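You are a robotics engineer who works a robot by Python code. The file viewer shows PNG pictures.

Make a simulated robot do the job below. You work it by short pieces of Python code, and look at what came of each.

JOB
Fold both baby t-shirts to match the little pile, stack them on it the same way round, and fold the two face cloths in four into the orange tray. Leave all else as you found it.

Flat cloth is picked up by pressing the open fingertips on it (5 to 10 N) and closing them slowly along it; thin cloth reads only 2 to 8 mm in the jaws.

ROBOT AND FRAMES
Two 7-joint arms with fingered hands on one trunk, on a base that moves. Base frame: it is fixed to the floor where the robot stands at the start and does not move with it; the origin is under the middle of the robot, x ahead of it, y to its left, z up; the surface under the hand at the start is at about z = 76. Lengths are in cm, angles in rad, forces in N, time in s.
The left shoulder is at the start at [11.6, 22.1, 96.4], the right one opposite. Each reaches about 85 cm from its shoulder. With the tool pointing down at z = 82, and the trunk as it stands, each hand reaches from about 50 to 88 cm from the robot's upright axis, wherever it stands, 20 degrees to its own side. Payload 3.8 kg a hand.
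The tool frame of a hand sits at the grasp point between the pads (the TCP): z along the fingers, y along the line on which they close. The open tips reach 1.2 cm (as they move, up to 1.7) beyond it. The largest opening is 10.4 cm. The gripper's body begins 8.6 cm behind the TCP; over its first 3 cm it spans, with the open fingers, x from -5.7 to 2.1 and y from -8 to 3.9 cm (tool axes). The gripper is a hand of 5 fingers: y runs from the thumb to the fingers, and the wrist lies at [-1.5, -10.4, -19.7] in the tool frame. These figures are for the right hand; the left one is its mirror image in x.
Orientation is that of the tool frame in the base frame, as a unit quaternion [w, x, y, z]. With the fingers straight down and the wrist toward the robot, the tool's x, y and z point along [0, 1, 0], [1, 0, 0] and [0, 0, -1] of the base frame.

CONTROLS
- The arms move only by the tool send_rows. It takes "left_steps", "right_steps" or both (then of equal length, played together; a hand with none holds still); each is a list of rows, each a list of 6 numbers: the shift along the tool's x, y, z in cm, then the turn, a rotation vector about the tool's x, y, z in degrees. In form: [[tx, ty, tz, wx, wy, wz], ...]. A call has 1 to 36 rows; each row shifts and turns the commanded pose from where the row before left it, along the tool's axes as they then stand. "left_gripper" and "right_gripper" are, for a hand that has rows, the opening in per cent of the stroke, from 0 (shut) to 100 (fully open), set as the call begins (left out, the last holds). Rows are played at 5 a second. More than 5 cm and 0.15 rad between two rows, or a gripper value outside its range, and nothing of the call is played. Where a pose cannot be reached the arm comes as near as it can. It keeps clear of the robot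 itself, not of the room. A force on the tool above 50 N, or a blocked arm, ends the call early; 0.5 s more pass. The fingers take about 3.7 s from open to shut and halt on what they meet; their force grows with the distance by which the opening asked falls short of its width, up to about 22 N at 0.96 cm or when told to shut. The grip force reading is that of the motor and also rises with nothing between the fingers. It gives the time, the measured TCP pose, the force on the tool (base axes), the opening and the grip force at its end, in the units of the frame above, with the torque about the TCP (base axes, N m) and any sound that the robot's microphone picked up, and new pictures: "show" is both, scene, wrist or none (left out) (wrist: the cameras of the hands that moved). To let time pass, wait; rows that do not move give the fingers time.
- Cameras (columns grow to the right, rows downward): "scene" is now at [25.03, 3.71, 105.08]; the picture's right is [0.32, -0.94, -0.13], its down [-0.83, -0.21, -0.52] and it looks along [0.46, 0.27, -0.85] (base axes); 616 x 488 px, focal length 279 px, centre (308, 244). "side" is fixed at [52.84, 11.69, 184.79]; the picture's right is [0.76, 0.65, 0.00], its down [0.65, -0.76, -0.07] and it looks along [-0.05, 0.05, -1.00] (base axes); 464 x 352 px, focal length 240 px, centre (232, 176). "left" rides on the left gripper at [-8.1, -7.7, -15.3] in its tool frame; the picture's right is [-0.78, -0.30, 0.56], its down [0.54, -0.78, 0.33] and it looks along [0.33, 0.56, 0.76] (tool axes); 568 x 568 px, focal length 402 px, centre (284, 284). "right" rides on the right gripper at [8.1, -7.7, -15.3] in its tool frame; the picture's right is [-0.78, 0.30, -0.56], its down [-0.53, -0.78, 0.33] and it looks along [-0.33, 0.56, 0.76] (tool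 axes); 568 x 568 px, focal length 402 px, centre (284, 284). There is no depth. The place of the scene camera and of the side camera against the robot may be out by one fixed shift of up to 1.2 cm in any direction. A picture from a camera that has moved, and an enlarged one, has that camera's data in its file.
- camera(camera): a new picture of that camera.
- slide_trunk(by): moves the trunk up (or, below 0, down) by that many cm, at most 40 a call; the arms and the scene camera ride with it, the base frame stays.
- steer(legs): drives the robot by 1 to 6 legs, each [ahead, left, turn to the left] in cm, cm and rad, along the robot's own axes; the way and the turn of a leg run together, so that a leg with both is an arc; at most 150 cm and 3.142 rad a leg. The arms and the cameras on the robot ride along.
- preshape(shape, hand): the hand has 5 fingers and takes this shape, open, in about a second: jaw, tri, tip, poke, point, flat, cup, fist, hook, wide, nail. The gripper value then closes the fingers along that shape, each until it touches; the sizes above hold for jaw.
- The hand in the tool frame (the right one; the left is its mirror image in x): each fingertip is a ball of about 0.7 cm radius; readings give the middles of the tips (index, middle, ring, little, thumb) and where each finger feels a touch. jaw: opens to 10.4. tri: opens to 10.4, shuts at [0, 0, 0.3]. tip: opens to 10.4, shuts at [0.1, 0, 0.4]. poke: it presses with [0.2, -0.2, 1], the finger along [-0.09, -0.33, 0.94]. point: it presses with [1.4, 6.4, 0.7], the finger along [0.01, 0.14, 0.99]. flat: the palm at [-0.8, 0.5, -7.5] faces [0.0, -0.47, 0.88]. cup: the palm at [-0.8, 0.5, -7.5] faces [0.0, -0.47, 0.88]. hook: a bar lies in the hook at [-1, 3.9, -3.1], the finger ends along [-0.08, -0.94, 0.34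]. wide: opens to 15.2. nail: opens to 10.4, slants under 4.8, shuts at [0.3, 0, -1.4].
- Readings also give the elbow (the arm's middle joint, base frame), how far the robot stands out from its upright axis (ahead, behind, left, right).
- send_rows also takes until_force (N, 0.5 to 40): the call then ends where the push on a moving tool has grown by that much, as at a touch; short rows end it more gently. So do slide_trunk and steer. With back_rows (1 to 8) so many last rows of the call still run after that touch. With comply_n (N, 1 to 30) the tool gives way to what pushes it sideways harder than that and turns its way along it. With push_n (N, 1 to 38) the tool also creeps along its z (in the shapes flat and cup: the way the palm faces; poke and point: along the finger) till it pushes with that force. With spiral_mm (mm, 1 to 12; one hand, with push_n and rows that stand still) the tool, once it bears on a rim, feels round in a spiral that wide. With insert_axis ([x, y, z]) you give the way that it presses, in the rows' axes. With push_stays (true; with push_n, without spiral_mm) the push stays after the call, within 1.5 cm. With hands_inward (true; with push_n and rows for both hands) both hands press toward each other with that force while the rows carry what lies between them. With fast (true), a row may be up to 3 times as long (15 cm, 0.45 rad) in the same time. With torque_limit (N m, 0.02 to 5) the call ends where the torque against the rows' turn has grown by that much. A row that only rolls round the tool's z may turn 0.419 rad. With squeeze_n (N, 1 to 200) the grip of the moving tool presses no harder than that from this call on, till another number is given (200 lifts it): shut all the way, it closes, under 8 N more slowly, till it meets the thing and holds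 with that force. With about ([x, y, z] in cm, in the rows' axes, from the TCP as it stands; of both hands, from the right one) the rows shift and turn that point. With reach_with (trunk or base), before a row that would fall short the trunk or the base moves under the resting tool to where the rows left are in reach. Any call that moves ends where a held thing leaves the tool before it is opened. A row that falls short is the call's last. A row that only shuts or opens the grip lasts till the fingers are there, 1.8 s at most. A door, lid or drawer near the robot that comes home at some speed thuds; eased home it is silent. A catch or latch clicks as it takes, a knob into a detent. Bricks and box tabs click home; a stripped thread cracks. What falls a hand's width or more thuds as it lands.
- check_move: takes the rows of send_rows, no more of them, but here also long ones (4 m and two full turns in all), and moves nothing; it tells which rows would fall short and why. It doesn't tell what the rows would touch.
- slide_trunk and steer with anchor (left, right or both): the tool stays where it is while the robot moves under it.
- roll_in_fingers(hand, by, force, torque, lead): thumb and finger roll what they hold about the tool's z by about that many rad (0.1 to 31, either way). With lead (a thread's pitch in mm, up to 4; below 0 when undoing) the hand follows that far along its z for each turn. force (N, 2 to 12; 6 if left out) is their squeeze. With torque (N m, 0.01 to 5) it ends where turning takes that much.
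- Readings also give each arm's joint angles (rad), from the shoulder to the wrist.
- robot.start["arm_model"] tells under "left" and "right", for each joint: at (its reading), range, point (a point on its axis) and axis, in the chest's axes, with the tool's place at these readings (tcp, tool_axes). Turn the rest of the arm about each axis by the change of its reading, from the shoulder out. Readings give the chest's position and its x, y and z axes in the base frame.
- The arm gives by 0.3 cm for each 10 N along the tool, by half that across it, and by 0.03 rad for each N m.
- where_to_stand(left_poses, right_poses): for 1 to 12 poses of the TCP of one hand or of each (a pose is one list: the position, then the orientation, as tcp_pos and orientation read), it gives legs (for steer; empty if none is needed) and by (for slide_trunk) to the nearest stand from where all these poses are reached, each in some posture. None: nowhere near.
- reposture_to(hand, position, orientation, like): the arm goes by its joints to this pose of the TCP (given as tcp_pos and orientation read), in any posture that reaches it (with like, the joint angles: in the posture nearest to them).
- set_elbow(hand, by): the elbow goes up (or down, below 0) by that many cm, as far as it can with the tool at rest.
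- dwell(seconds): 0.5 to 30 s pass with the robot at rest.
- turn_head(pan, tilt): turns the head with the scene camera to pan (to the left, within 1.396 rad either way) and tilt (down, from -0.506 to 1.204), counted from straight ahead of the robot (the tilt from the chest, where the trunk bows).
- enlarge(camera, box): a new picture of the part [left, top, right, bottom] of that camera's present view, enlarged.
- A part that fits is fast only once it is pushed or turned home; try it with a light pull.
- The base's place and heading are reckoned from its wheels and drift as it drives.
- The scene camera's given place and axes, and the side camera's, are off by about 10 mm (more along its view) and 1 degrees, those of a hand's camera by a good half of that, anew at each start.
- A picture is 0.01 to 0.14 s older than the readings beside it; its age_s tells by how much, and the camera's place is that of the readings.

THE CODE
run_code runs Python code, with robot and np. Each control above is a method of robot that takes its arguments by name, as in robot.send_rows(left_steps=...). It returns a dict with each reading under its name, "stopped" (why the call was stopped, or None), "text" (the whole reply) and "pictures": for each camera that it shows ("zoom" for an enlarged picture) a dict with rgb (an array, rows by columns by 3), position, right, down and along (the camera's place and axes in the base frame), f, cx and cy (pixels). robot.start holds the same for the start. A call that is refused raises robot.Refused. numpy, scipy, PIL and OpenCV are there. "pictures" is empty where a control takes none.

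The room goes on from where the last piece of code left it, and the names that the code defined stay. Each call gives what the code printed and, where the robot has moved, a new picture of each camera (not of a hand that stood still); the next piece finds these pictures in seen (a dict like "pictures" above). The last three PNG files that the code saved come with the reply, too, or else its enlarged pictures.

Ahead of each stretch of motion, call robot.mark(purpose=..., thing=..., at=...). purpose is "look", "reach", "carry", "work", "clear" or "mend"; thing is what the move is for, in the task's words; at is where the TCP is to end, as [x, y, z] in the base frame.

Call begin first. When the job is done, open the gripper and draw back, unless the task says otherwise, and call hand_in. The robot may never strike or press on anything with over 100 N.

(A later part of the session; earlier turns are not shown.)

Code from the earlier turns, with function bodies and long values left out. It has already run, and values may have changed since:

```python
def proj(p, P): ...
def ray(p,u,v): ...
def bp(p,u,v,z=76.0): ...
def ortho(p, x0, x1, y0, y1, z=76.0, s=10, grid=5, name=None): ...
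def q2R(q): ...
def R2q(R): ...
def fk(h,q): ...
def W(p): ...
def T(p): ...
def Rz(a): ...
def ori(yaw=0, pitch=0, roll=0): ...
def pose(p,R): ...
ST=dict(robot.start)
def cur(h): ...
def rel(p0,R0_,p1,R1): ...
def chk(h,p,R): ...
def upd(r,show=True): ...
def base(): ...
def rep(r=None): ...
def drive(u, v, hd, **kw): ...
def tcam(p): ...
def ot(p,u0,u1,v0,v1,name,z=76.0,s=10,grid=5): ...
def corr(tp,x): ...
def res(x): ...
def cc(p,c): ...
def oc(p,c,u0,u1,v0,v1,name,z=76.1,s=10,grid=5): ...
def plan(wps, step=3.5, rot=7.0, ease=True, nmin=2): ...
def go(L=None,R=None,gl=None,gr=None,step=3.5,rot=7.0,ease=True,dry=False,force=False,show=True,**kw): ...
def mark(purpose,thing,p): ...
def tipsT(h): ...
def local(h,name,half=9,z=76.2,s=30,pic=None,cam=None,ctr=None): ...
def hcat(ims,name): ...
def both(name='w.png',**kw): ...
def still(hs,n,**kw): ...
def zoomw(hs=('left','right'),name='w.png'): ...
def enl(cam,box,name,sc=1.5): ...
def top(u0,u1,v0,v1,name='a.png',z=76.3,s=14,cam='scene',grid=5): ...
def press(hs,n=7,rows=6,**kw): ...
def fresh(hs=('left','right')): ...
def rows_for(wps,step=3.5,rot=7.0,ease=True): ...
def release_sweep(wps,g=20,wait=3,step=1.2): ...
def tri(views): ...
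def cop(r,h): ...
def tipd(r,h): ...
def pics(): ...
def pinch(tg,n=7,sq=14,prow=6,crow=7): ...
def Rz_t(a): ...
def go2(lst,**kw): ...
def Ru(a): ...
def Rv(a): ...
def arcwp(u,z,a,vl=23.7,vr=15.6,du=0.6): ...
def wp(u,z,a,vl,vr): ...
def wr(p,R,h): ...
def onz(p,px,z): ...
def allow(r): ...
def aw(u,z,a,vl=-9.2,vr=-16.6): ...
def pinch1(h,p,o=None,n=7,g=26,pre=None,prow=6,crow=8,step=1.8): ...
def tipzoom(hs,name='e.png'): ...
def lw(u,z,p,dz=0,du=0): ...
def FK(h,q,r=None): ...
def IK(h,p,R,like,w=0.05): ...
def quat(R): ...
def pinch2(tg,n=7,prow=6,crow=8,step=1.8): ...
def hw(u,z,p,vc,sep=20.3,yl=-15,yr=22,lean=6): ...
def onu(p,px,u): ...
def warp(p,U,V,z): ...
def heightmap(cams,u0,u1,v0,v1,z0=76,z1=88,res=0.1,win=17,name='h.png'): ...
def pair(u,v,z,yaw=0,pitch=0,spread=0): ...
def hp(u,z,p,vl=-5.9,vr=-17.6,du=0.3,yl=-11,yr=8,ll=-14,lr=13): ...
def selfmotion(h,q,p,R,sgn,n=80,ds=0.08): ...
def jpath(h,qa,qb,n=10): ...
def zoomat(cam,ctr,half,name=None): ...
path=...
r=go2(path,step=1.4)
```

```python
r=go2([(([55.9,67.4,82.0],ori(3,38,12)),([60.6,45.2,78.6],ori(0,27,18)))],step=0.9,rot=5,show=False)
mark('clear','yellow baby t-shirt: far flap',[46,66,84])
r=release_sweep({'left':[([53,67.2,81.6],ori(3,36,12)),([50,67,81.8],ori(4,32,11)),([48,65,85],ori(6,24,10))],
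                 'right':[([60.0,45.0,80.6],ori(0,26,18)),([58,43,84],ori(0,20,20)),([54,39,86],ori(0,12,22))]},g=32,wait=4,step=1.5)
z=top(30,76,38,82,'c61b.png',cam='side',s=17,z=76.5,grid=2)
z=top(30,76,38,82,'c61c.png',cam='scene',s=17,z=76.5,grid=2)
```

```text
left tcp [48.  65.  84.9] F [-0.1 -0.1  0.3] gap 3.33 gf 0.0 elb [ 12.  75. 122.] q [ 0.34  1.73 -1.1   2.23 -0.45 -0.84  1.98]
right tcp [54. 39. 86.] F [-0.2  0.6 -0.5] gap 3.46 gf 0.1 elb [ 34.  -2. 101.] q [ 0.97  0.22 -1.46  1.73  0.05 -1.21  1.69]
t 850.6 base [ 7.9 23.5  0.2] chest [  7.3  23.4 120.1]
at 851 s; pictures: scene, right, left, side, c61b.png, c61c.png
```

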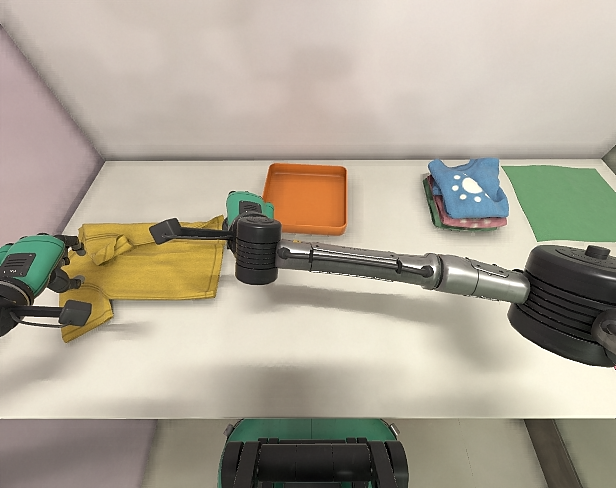

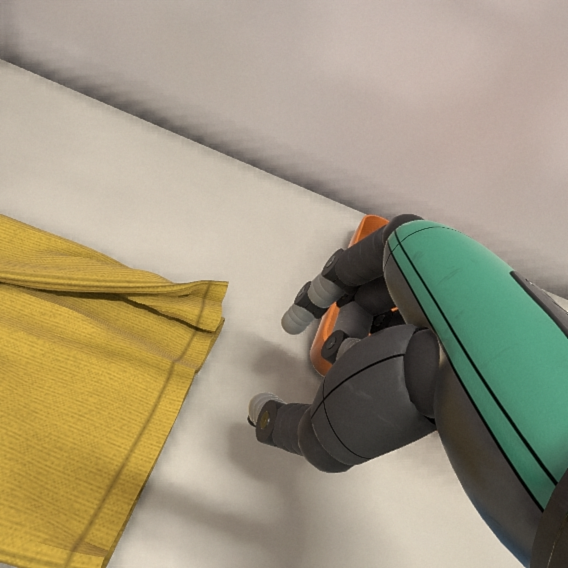

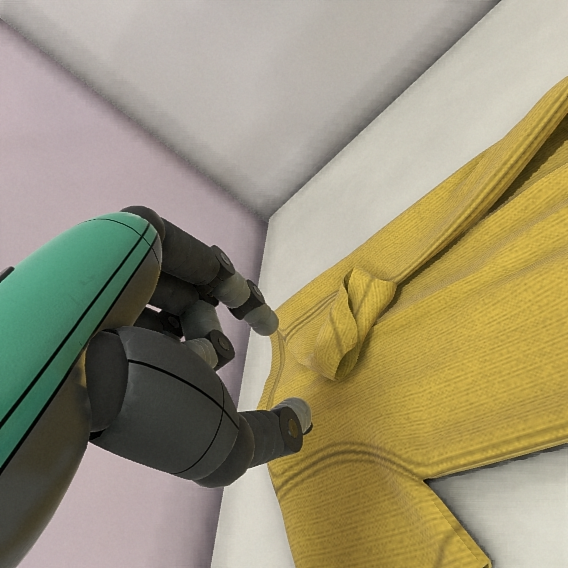

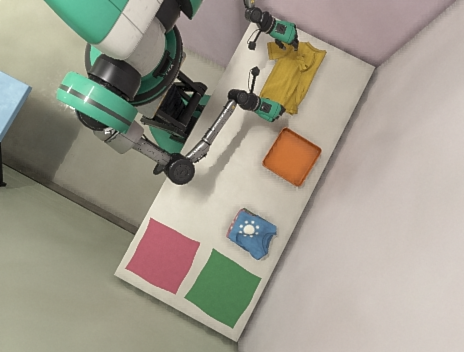

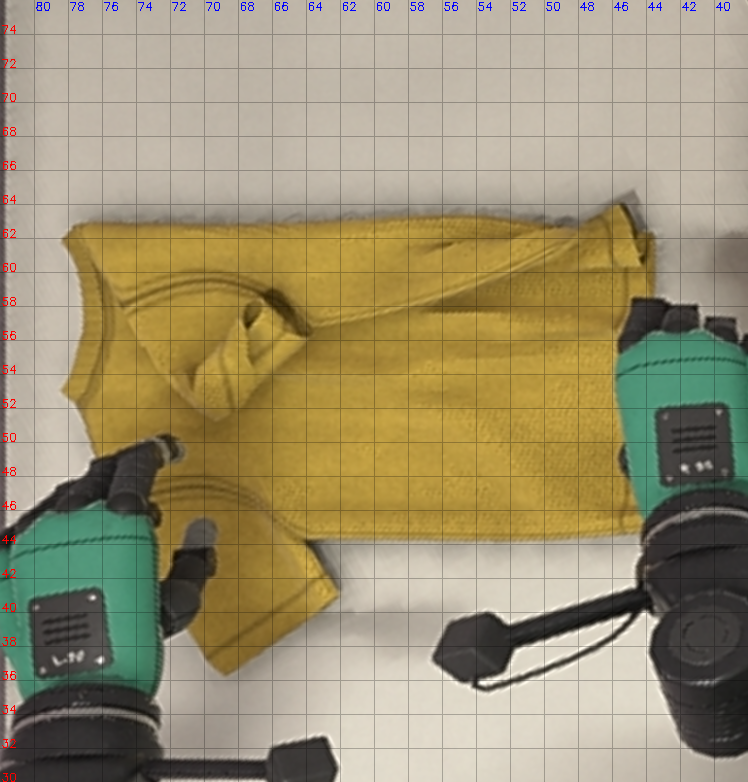

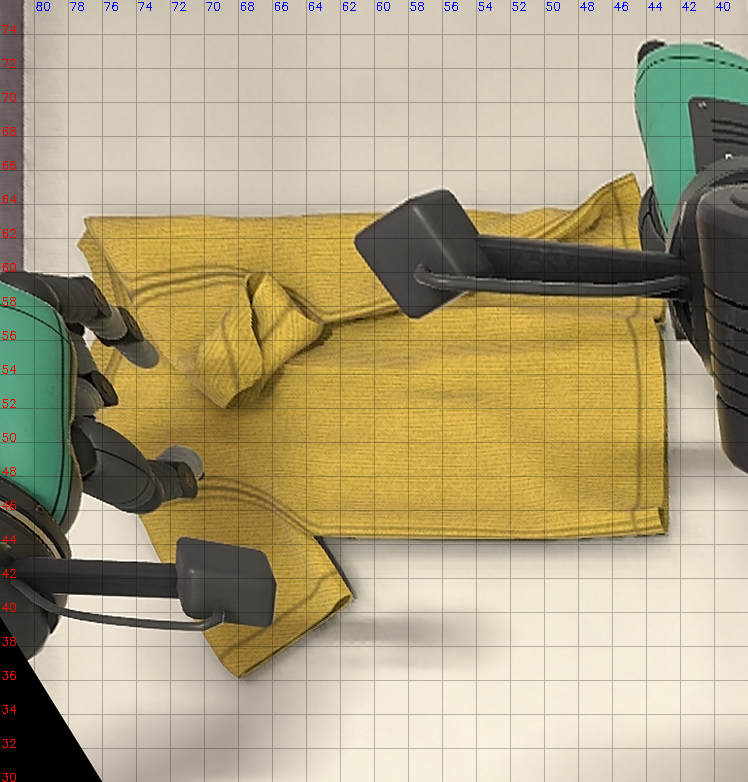

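```python
mark('work','yellow baby t-shirt: turn the far hem corner in',[55,45.8,79])
r=go(R=[([61,43,84],ori(0,2,24)),([63.8,45.3,81.3],ori(0,-8,25)),([63.7,45.7,78.5],ori(0,-9,25)),([61.3,45.8,78.9],None),([58.5,45.8,79.2],None),([55.5,45.8,79.3],None)],step=1.4)
z=top(30,76,38,82,'c62b.png',cam='side',s=17,z=76.5,grid=2)
z=top(30,76,38,82,'c62c.png',cam='scene',s=17,z=76.5,grid=2)
q0=np.array(ST['left_joint angles'])
for q,el,ok in selfmotion('left',q0,*cur('left'),-1,n=40)[::4]: print(q.round(2),el.round(0),ok)
```

```text
left tcp [48.  64.9 85. ] F [ 0.1 -0.4  0.4] gap 3.33 gf 0.1 elb [ 12.  75. 122.] q [ 0.34  1.73 -1.1   2.23 -0.45 -0.84  1.98]
right tcp [55.4 45.8 79.3] F [-0.1  0.5 -0.2] gap 3.46 gf 0.1 elb [ 36.   6. 105.] q [ 1.12 -0.06 -1.57  1.18  0.58 -0.94  1.66]
t 854.8 base [ 7.9 23.5  0.2] chest [  7.3  23.4 120.1]
[ 0.34  1.73 -1.1   2.23 -0.45 -0.83  1.98] [ 12.  75. 122.] True
[ 0.57  1.72 -1.32  2.23 -0.44 -0.82  1.94] [ 11.  75. 121.] True
[ 0.8   1.71 -1.54  2.23 -0.43 -0.81  1.9 ] [ 10.  75. 121.] True
[ 1.03  1.71 -1.75  2.23 -0.42 -0.79  1.86] [ 10.  75. 120.] True
[ 1.27  1.73 -1.97  2.23 -0.41 -0.78  1.82] [  9.  75. 119.] True
[ 1.5   1.75 -2.18  2.23 -0.4  -0.77  1.77] [  8.  75. 118.] True
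[ 1.73  1.79 -2.39  2.23 -0.38 -0.75  1.7 ] [  7.  75. 117.] True
[ 1.95  1.86 -2.57  2.23 -0.35 -0.72  1.58] [  5.  74. 115.] False
[ 2.14  1.97 -2.7   2.23 -0.29 -0.68  1.41] [  3.  73. 113.] False
[ 2.28  2.11 -2.76  2.23 -0.2  -0.65  1.19] [  1.  71. 109.] False
at 855 s; pictures: scene, right, side, c62b.png, c62c.png
```

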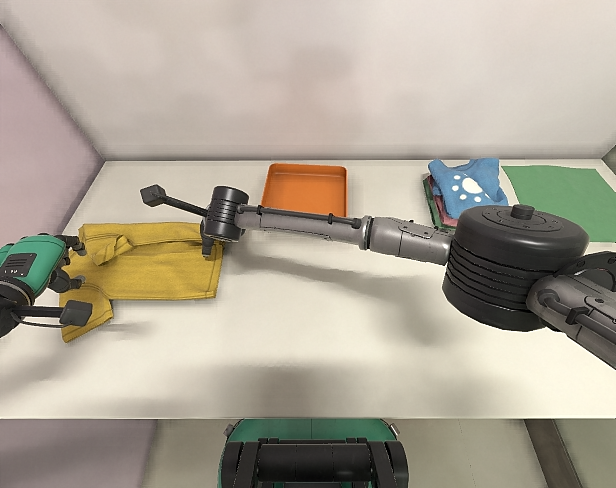

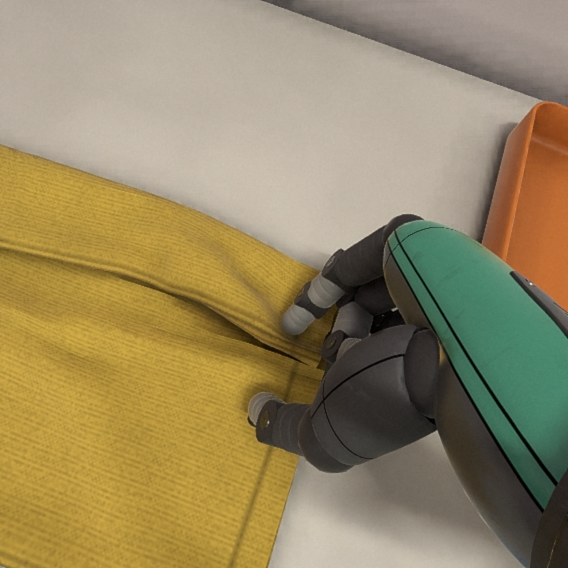

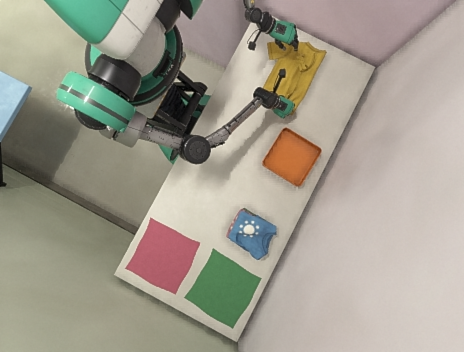

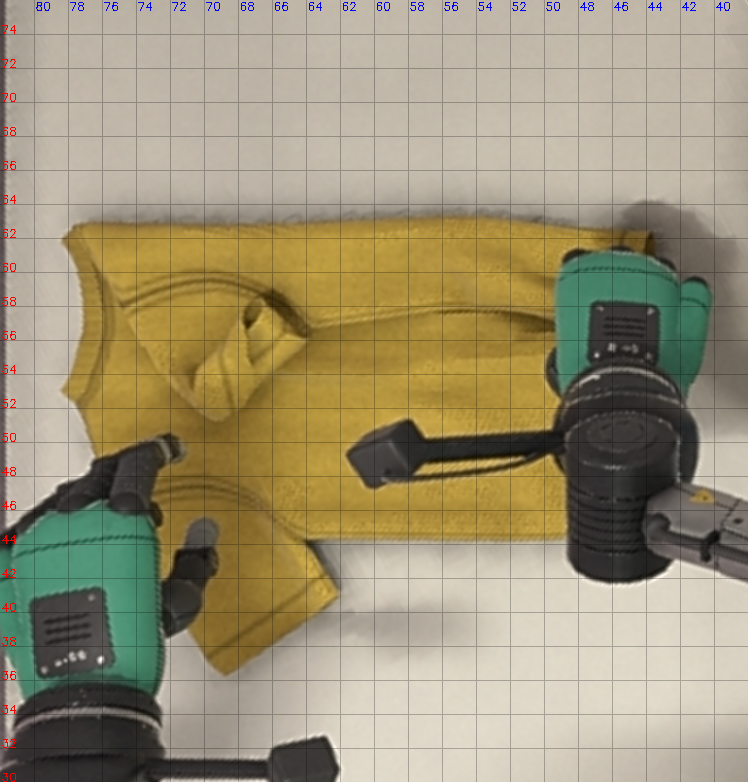

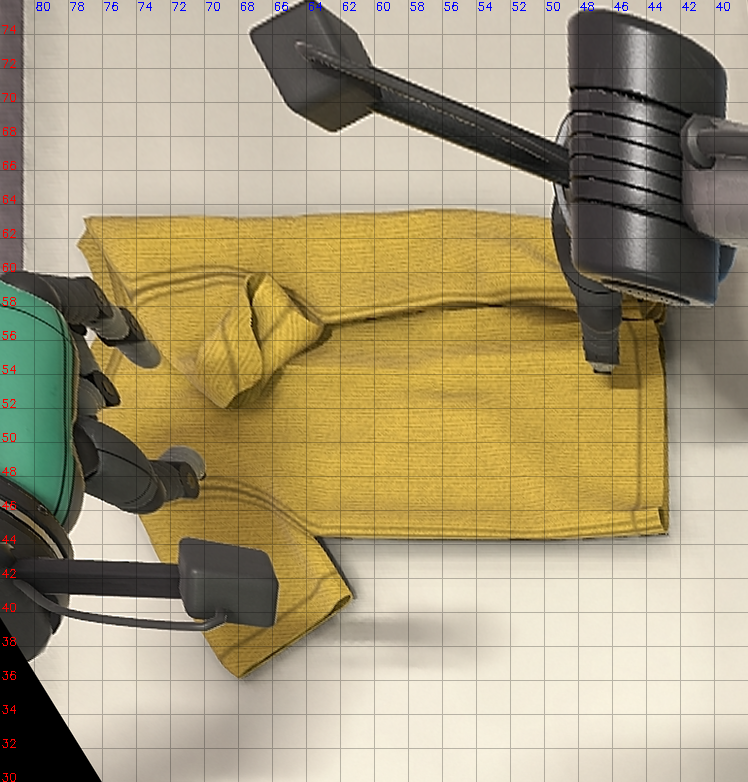

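```python
mark('reach','yellow baby t-shirt: near cuff and near hem corner',[40.3,68,78])
r=go2([(([51,65,85],ori(12,16,8)),([55.3,45.3,81.5],ori(0,-6,24))),(([52,65.5,85],ori(24,8,4)),([56,44,84],ori(0,0,22)))],step=2,gl=30,gr=31)
r=drive(-2.5,23.5,0)
print(r['left_joint angles'])
r=go2([(([40.5,67.6,81],ori(32,2,2)),([47,44.6,81],ori(0,0,22))),(([40.3,68.0,78.6],ori(33,0,2)),([47.3,44.9,78.5],ori(0,-1,22)))],step=1.8)
if r:
    print(allow(r)); fresh()
    a=local('left','c63a.png',half=8,z=76.4,s=30); b=local('right','c63b.png',half=8,z=76.4,s=30); hcat([a,b],'c63.png')
```

```text
left tcp [51.9 65.6 85. ] F [-0.1 -0.5  0.5] gap 3.08 gf 0.0 elb [ 14.  75. 118.] q [ 0.46  1.54 -0.88  2.09  0.38 -0.96  1.48]
right tcp [56.1 44.1 84. ] F [-0.5  0.5 -0.4] gap 3.29 gf 0.0 elb [ 37.   4. 106.] q [ 1.18  0.02 -1.57  1.39  0.44 -1.08  1.72]
t 856.6 base [ 7.9 23.5  0.2] chest [  7.3  23.4 120.1]
left tcp [41.8 65.4 84.9] F [ 0.1 -0.5  0. ] gap 3.08 gf 0.2 elb [  4.  75. 117.] q [ 0.46  1.54 -0.88  2.09  0.38 -0.96  1.48]
right tcp [45.8 43.9 83.9] F [-0.1  0.5 -0.4] gap 3.29 gf 0.0 elb [ 27.   4. 106.] q [ 1.18  0.03 -1.57  1.4   0.44 -1.08  1.72]
t 858.4 base [-3.  23.4 -0.1] chest [ -2.9  23.4 120.1]
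[0.459, 1.538, -0.881, 2.094, 0.379, -0.96, 1.478]
left tcp [40.2 68.  78.6] F [ 0.1 -0.3  0.6] gap 3.08 gf 0.1 elb [  5.  74. 115.] q [ 0.42  1.44 -0.91  1.91  0.48 -0.92  1.48]
right tcp [47.2 44.9 78.6] F [-0.2  0.5  0.3] gap 3.29 gf 0.1 elb [ 26.   6. 104.] q [ 1.1  -0.07 -1.59  1.16  0.4  -0.94  1.69]
t 860.1 base [-3.  23.4 -0.1] chest [ -3.   23.4 120.1]
['left : [0.524, -2.269]', 'right : [0.698, -1.571]']
at 860 s; pictures: scene, right, left, side, c63a.png, c63b.png, c63.png
```

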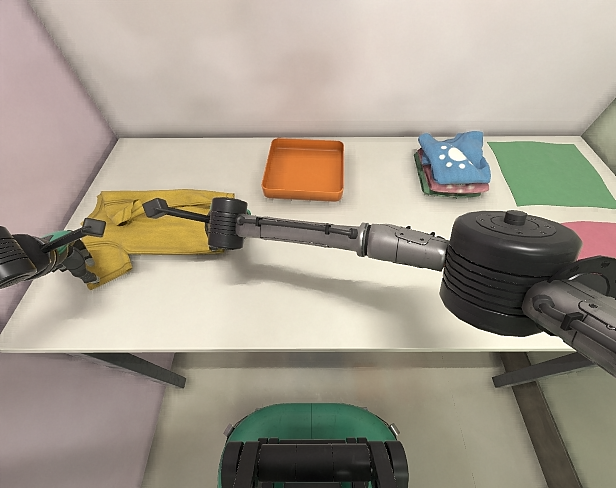

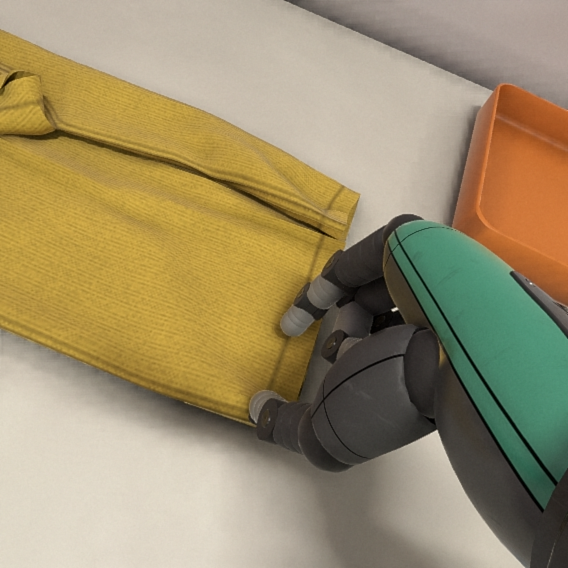

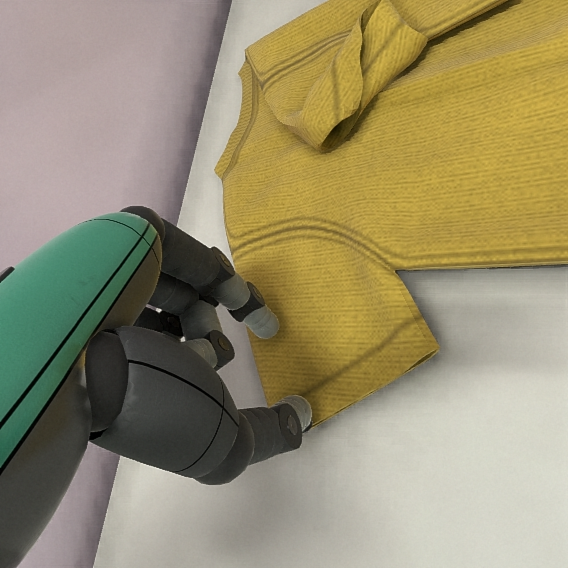

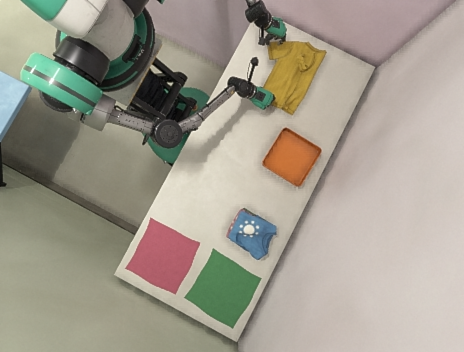

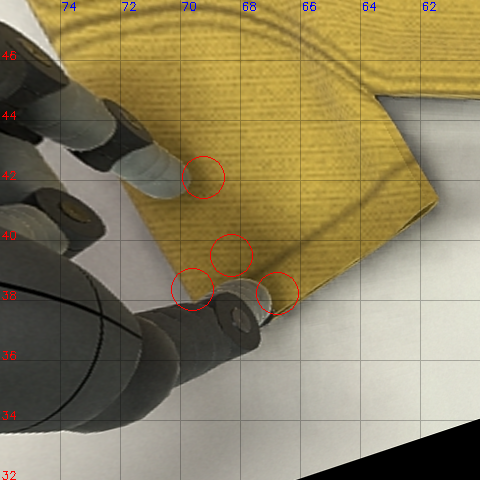

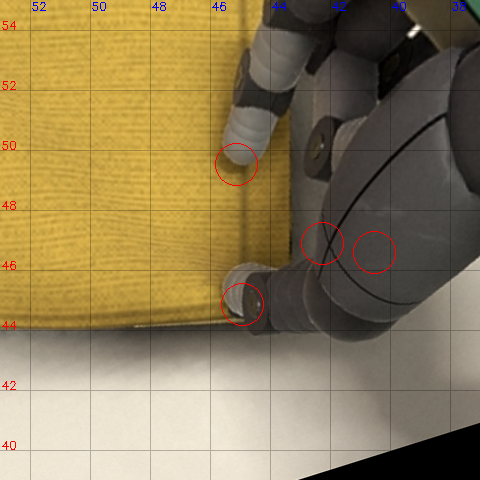

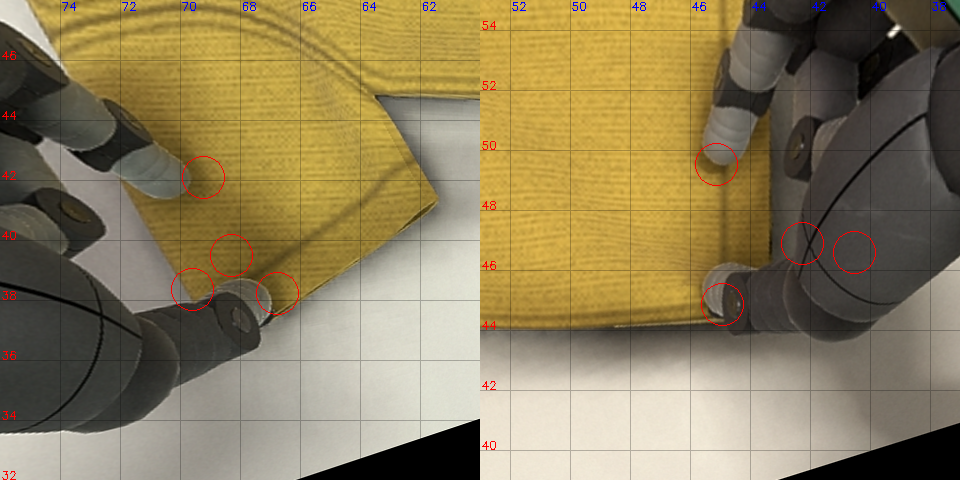

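```python
r=pinch2({'left':[([40.5,68.0,77.9],None)],'right':[([47.4,45.0,77.9],None)]},n=7,prow=5,crow=9)
fresh()
a=local('left','c64a.png',half=8,z=76.4,s=30); b=local('right','c64b.png',half=8,z=76.4,s=30); hcat([a,b],'c64.png')
z=top(30,70,38,82,'c64c.png',cam='side',s=18,z=76.5,grid=2)
```

```text
['left : [0.524, -2.269]', 'right : [0.698, -1.571]']
left pressed [40.6 68.  77.6] [0.2, 0.4, 8.2] 3.28
right pressed [47.5 45.3 77.4] [-0.8, 3.7, 5.5] 2.99
left shut d [1.39 6.28] gap 0.0 gf 21.7 [40.5 67.9 77.6] 866.5
right shut d [1.4  5.96] gap 0.79 gf 22.2 [47.3 45.6 77.3] 866.5
at 868 s; pictures: scene, right, left, side, c64b.png, c64.png, c64c.png
```

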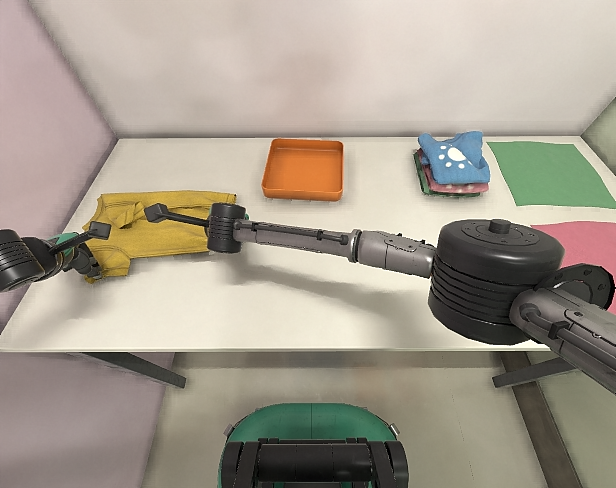

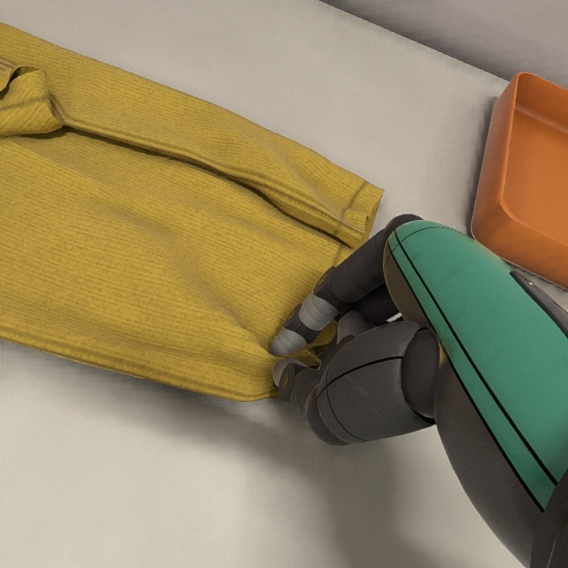

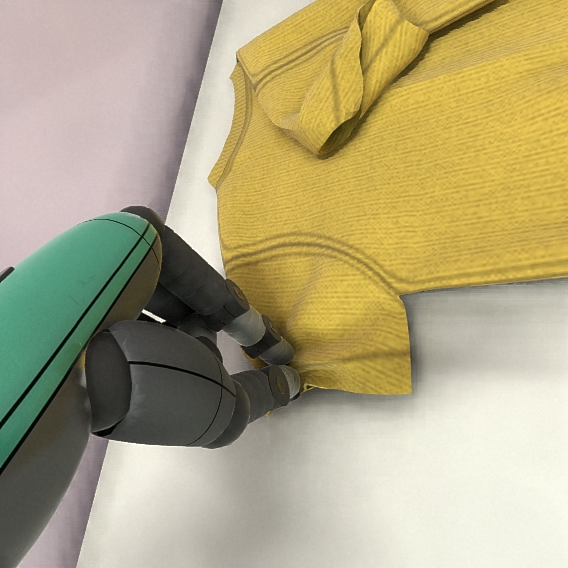

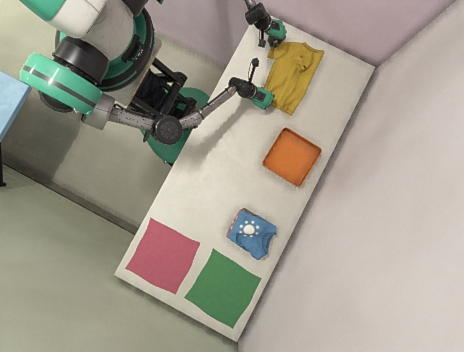

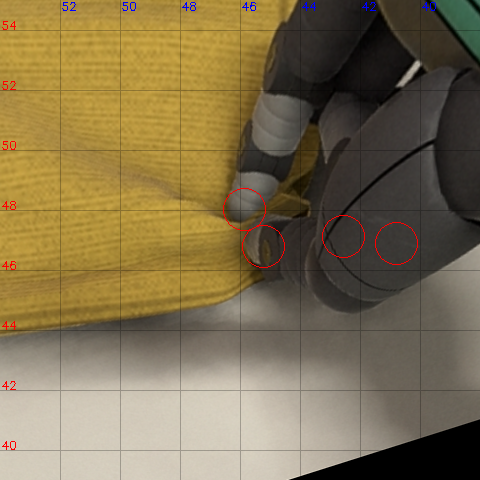

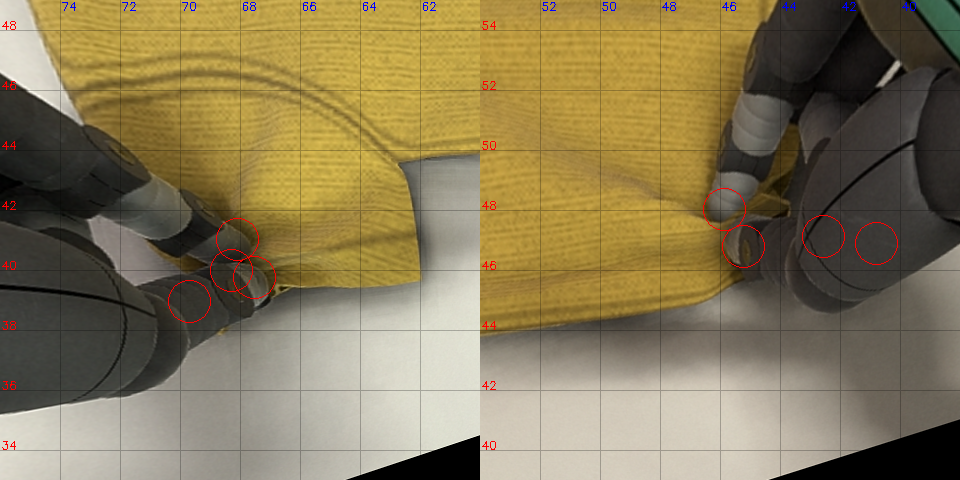

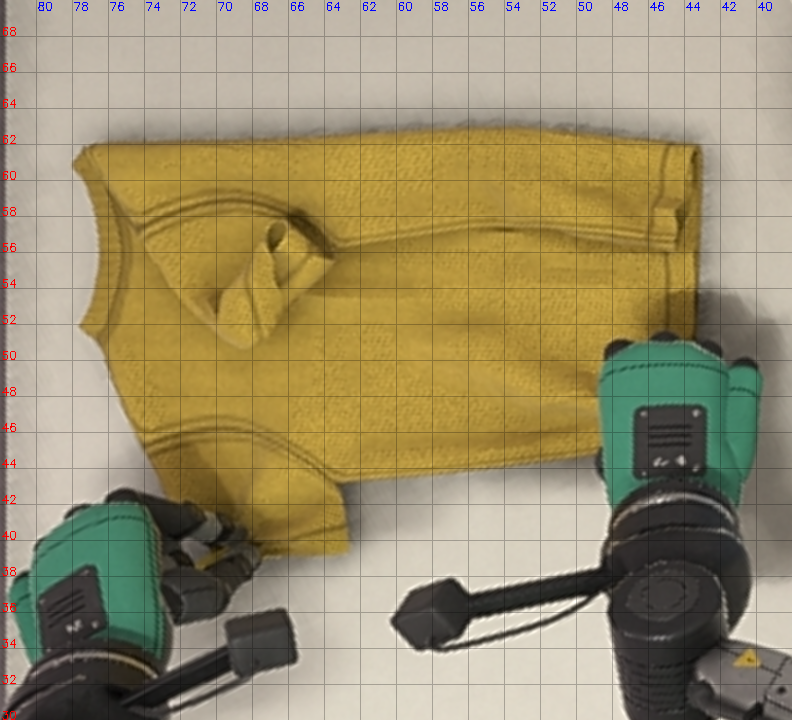

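```python
mark('work','yellow baby t-shirt: fold the near side in',[53,68,81.3])
path=[(([41.5,67.9,80.2],ori(30,-3,2)),([47.6,45.5,78.4],ori(0,-2,23))),
      (([44.5,67.9,82.7],ori(25,-9,2)),([48.4,45.3,79.3],ori(0,-4,24))),
      (([48.3,67.9,83.4],ori(19,-16,2)),([49.5,45.2,79.7],ori(0,-6,25))),
      (([51.3,67.9,82.7],ori(14,-22,2)),([50.5,45.1,79.5],ori(0,-7,26))),
      (([53.0,67.9,81.7],ori(10,-26,2)),([51.3,45.0,79.0],ori(0,-8,27)))]
r=go2(path,step=1.4)
if r:
    print(tipd(r,'left'),tipd(r,'right'))
    z=top(34,70,38,82,'c65b.png',cam='side',s=18,z=76.5,grid=2)
    z=top(34,70,38,82,'c65c.png',cam='scene',s=18,z=76.5,grid=2)
```

```text
left tcp [53.  68.  81.2] F [-0.2 -0.1  0.2] gap 0.0 gf 22.3 elb [ 20.  65. 108.] q [ 1.03  0.79 -0.86  0.88  1.04 -1.29  0.13]
right tcp [51.4 44.9 78.5] F [-0.7  1.2 -0.2] gap 0.36 gf 9.6 elb [ 25.   8. 105.] q [ 1.11 -0.14 -1.47  0.88  0.66 -0.78  1.43]
t 871.3 base [-3.  23.4 -0.1] chest [ -3.   23.5 120.1]
[1.48 6.3 ] [1.17 6.16]
at 872 s; pictures: scene, right, left, side, c65b.png, c65c.png
```

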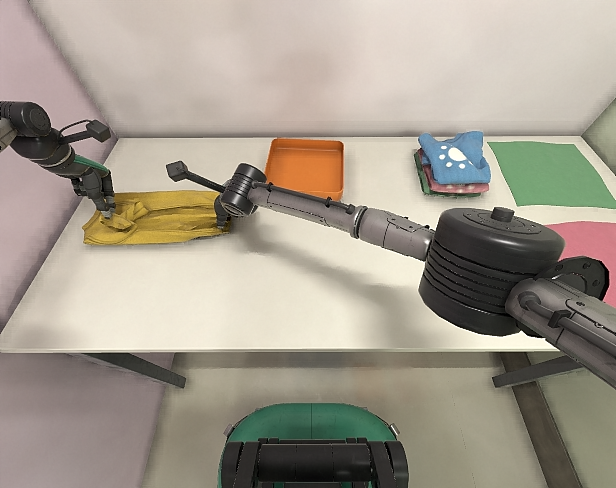

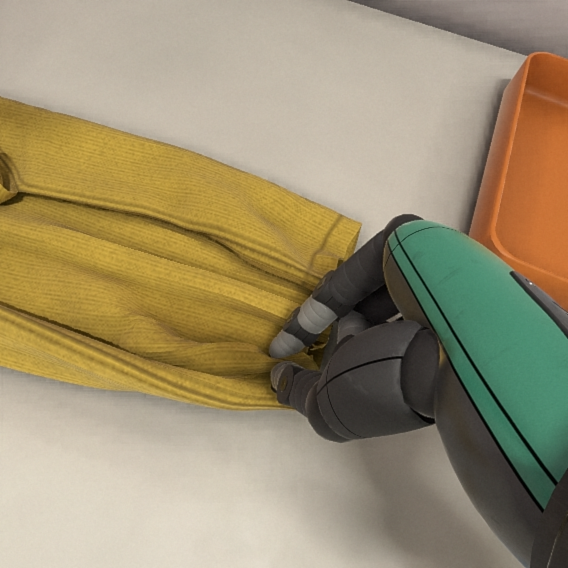

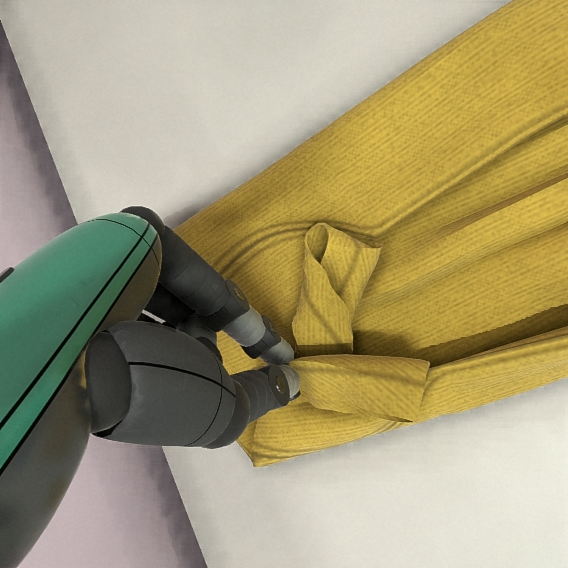

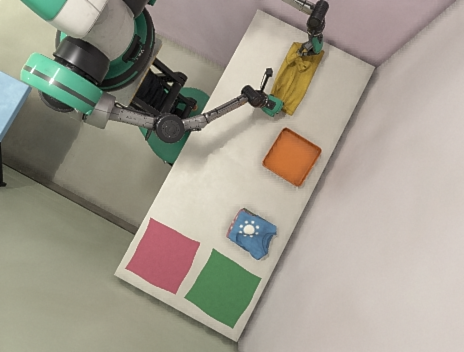

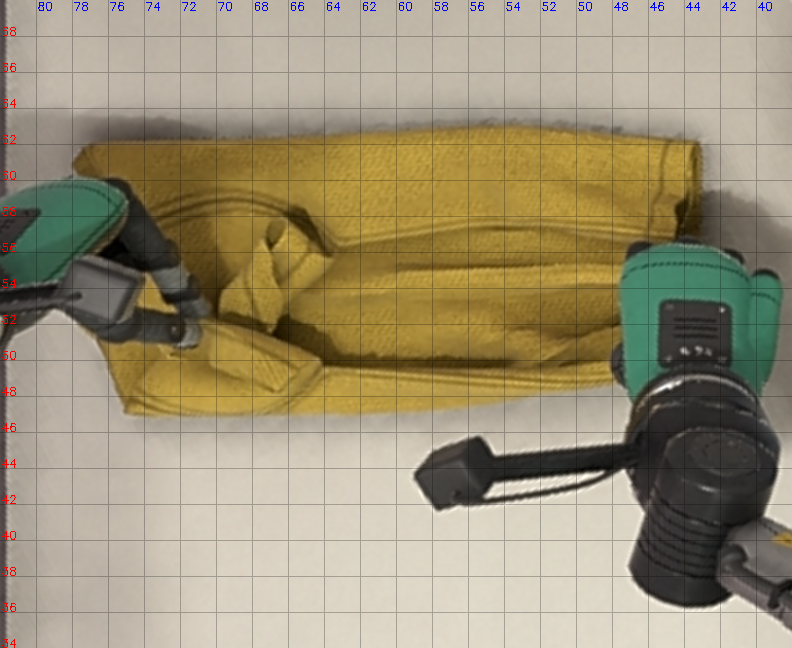

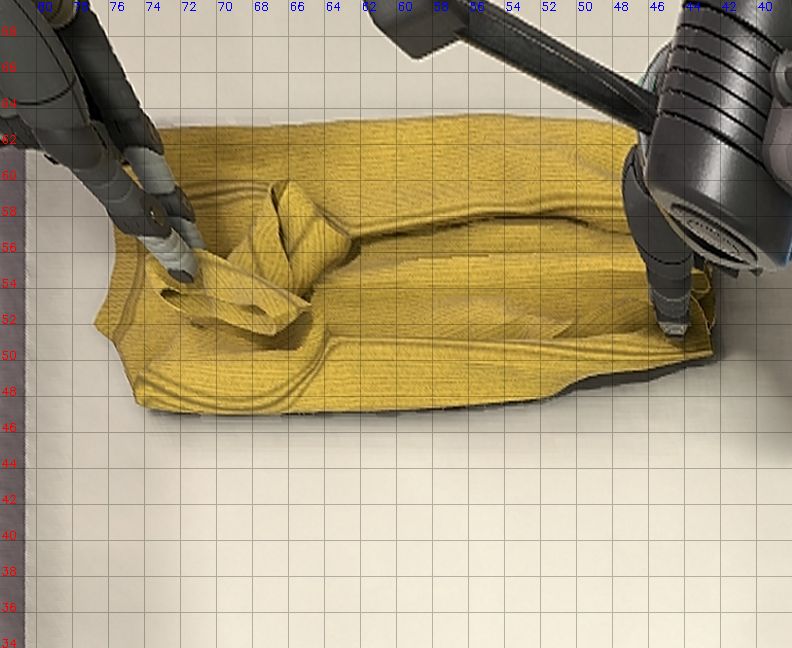

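```python
r=go2([(([55.6,67.9,81.4],ori(8,-20,3)),([52.6,45.0,78.8],ori(0,-7,28)))],step=0.9)
if r:
    print(tipd(r,'left'),tipd(r,'right'))
    z=top(40,68,38,82,'c66b.png',cam='side',s=19,z=76.5,grid=2)
    z=top(40,68,38,82,'c66c.png',cam='scene',s=19,z=76.5,grid=2)
    zz=zoomat('right',[52,46,77.5],7,'c66a.png')
```

```text
left tcp [55.7 67.9 81.4] F [ 0.2 -0.5  0.5] gap 0.0 gf 22.3 elb [ 20.  65. 108.] q [ 1.02  0.78 -0.85  0.9   1.   -1.18  0.11]
right tcp [52.6 45.  78.8] F [-0.4  0.7 -0.4] gap 0.36 gf 9.9 elb [ 25.   9. 105.] q [ 1.12 -0.16 -1.46  0.82  0.67 -0.74  1.4 ]
t 877.8 base [-3.  23.4 -0.1] chest [ -3.   23.5 120.1]
[1.27 6.32] [1.17 6.16]
at 879 s; pictures: scene, right, left, side, c66b.png, c66c.png, c66a.png
```

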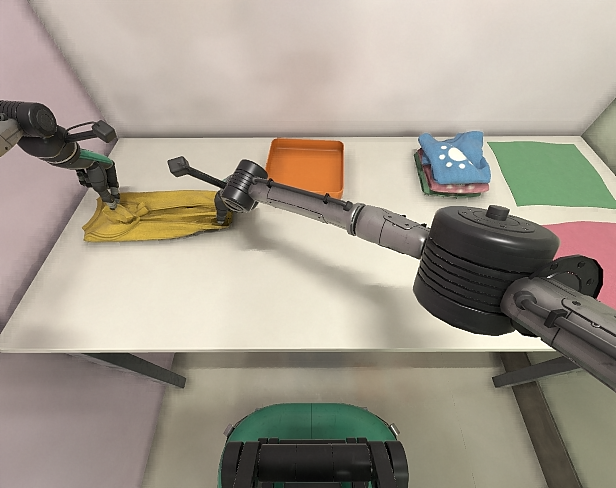

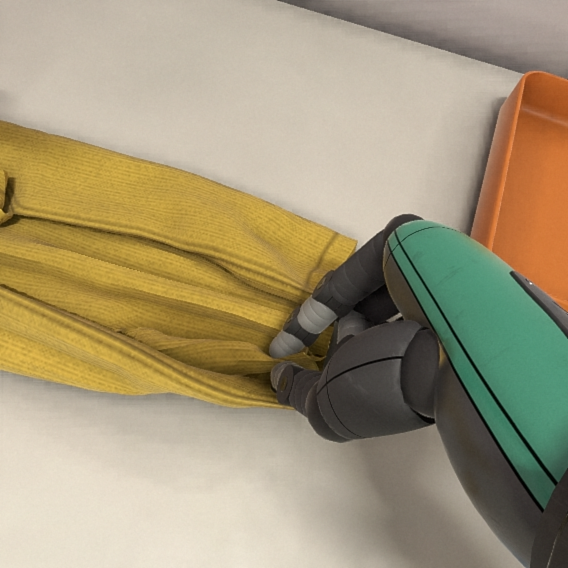

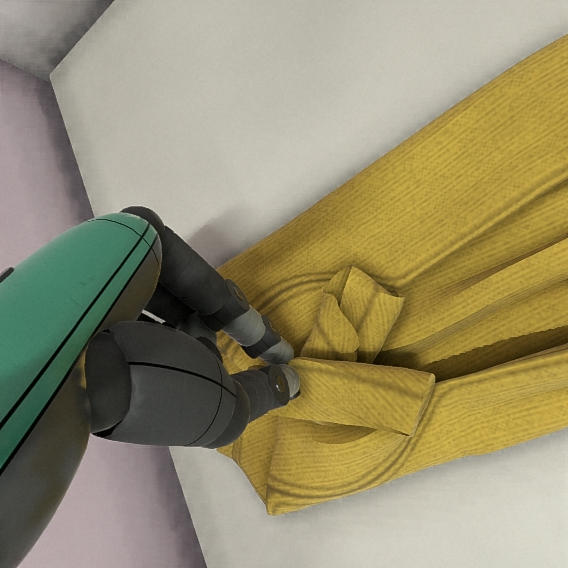

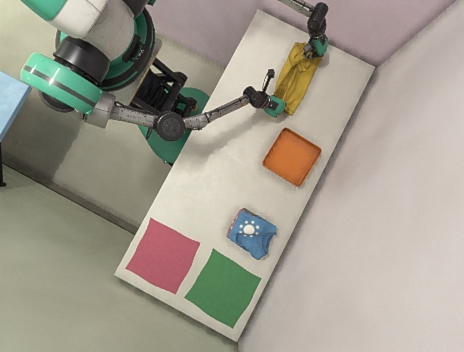

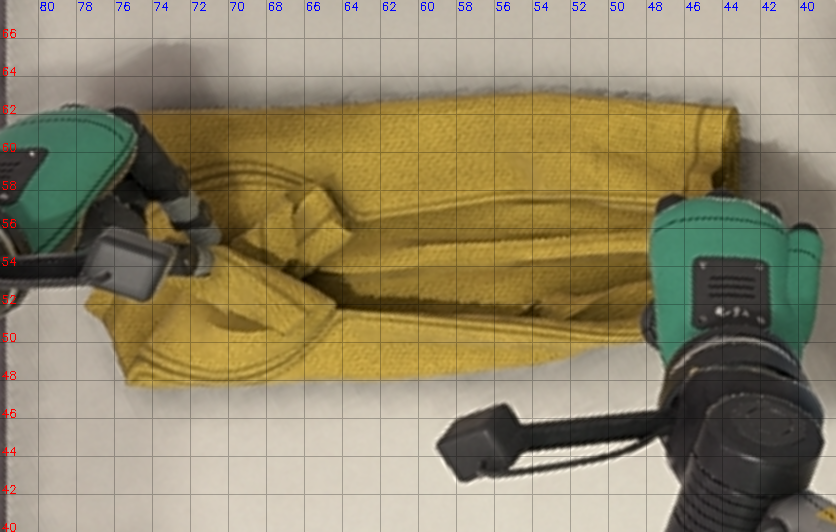

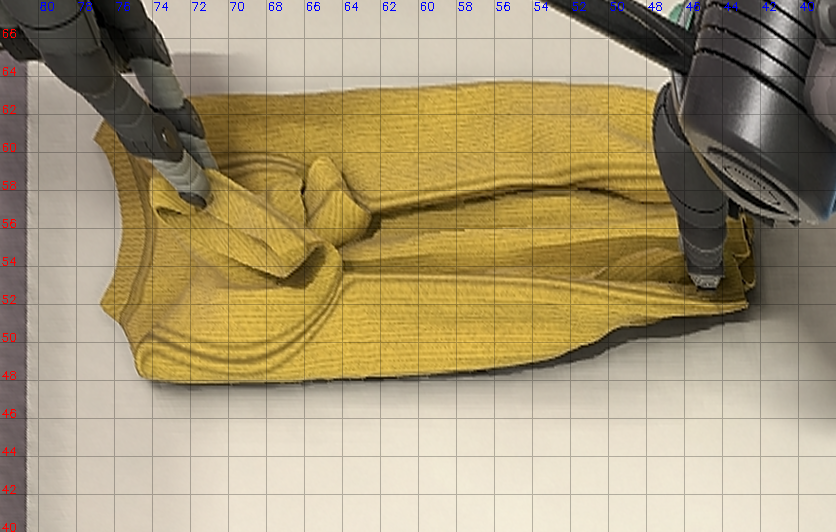

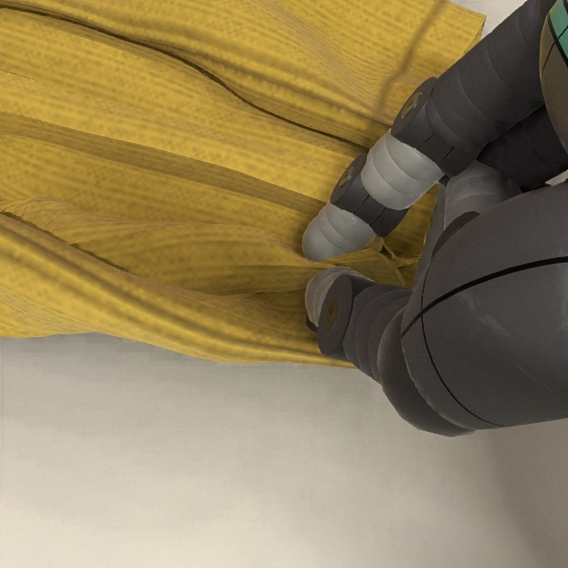

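```python
r=go2([(([56.4,67.9,80.5],ori(8,-18,3)),([52.6,45.0,78.5],None))],step=0.8,show=False)
mark('clear','yellow baby t-shirt: near flap',[58,64,87])
r=release_sweep({'left':[([58.2,67.9,81.2],ori(8,-13,3)),([59.5,67.3,83.5],ori(6,-7,3)),([58,64,87],ori(0,0,3))],
                 'right':[([52.8,44.9,79.8],ori(0,-6,28)),([52,43.5,82],ori(0,-2,26)),([50,40,84],ori(0,4,24))]},g=26,wait=4,step=1.3)
if r:
    z=top(40,68,38,82,'c67b.png',cam='side',s=19,z=76.5,grid=2)
    z=top(40,68,38,82,'c67c.png',cam='scene',s=19,z=76.5,grid=2)
```

```text
left tcp [57.9 63.9 87. ] F [-0.1 -0.5  0.3] gap 2.66 gf 0.1 elb [ 15.  69. 109.] q [ 0.88  1.   -0.82  1.37  0.96 -0.93  0.28]
right tcp [49.9 40.  84. ] F [-0.7  0.6 -0.3] gap 2.57 gf 0.0 elb [ 26.   0. 105.] q [ 1.14  0.14 -1.51  1.41  0.37 -0.97  1.67]
t 888.0 base [-3.  23.4 -0.1] chest [ -3.   23.4 120.1]
at 888 s; pictures: scene, right, left, side, c67b.png, c67c.png
```

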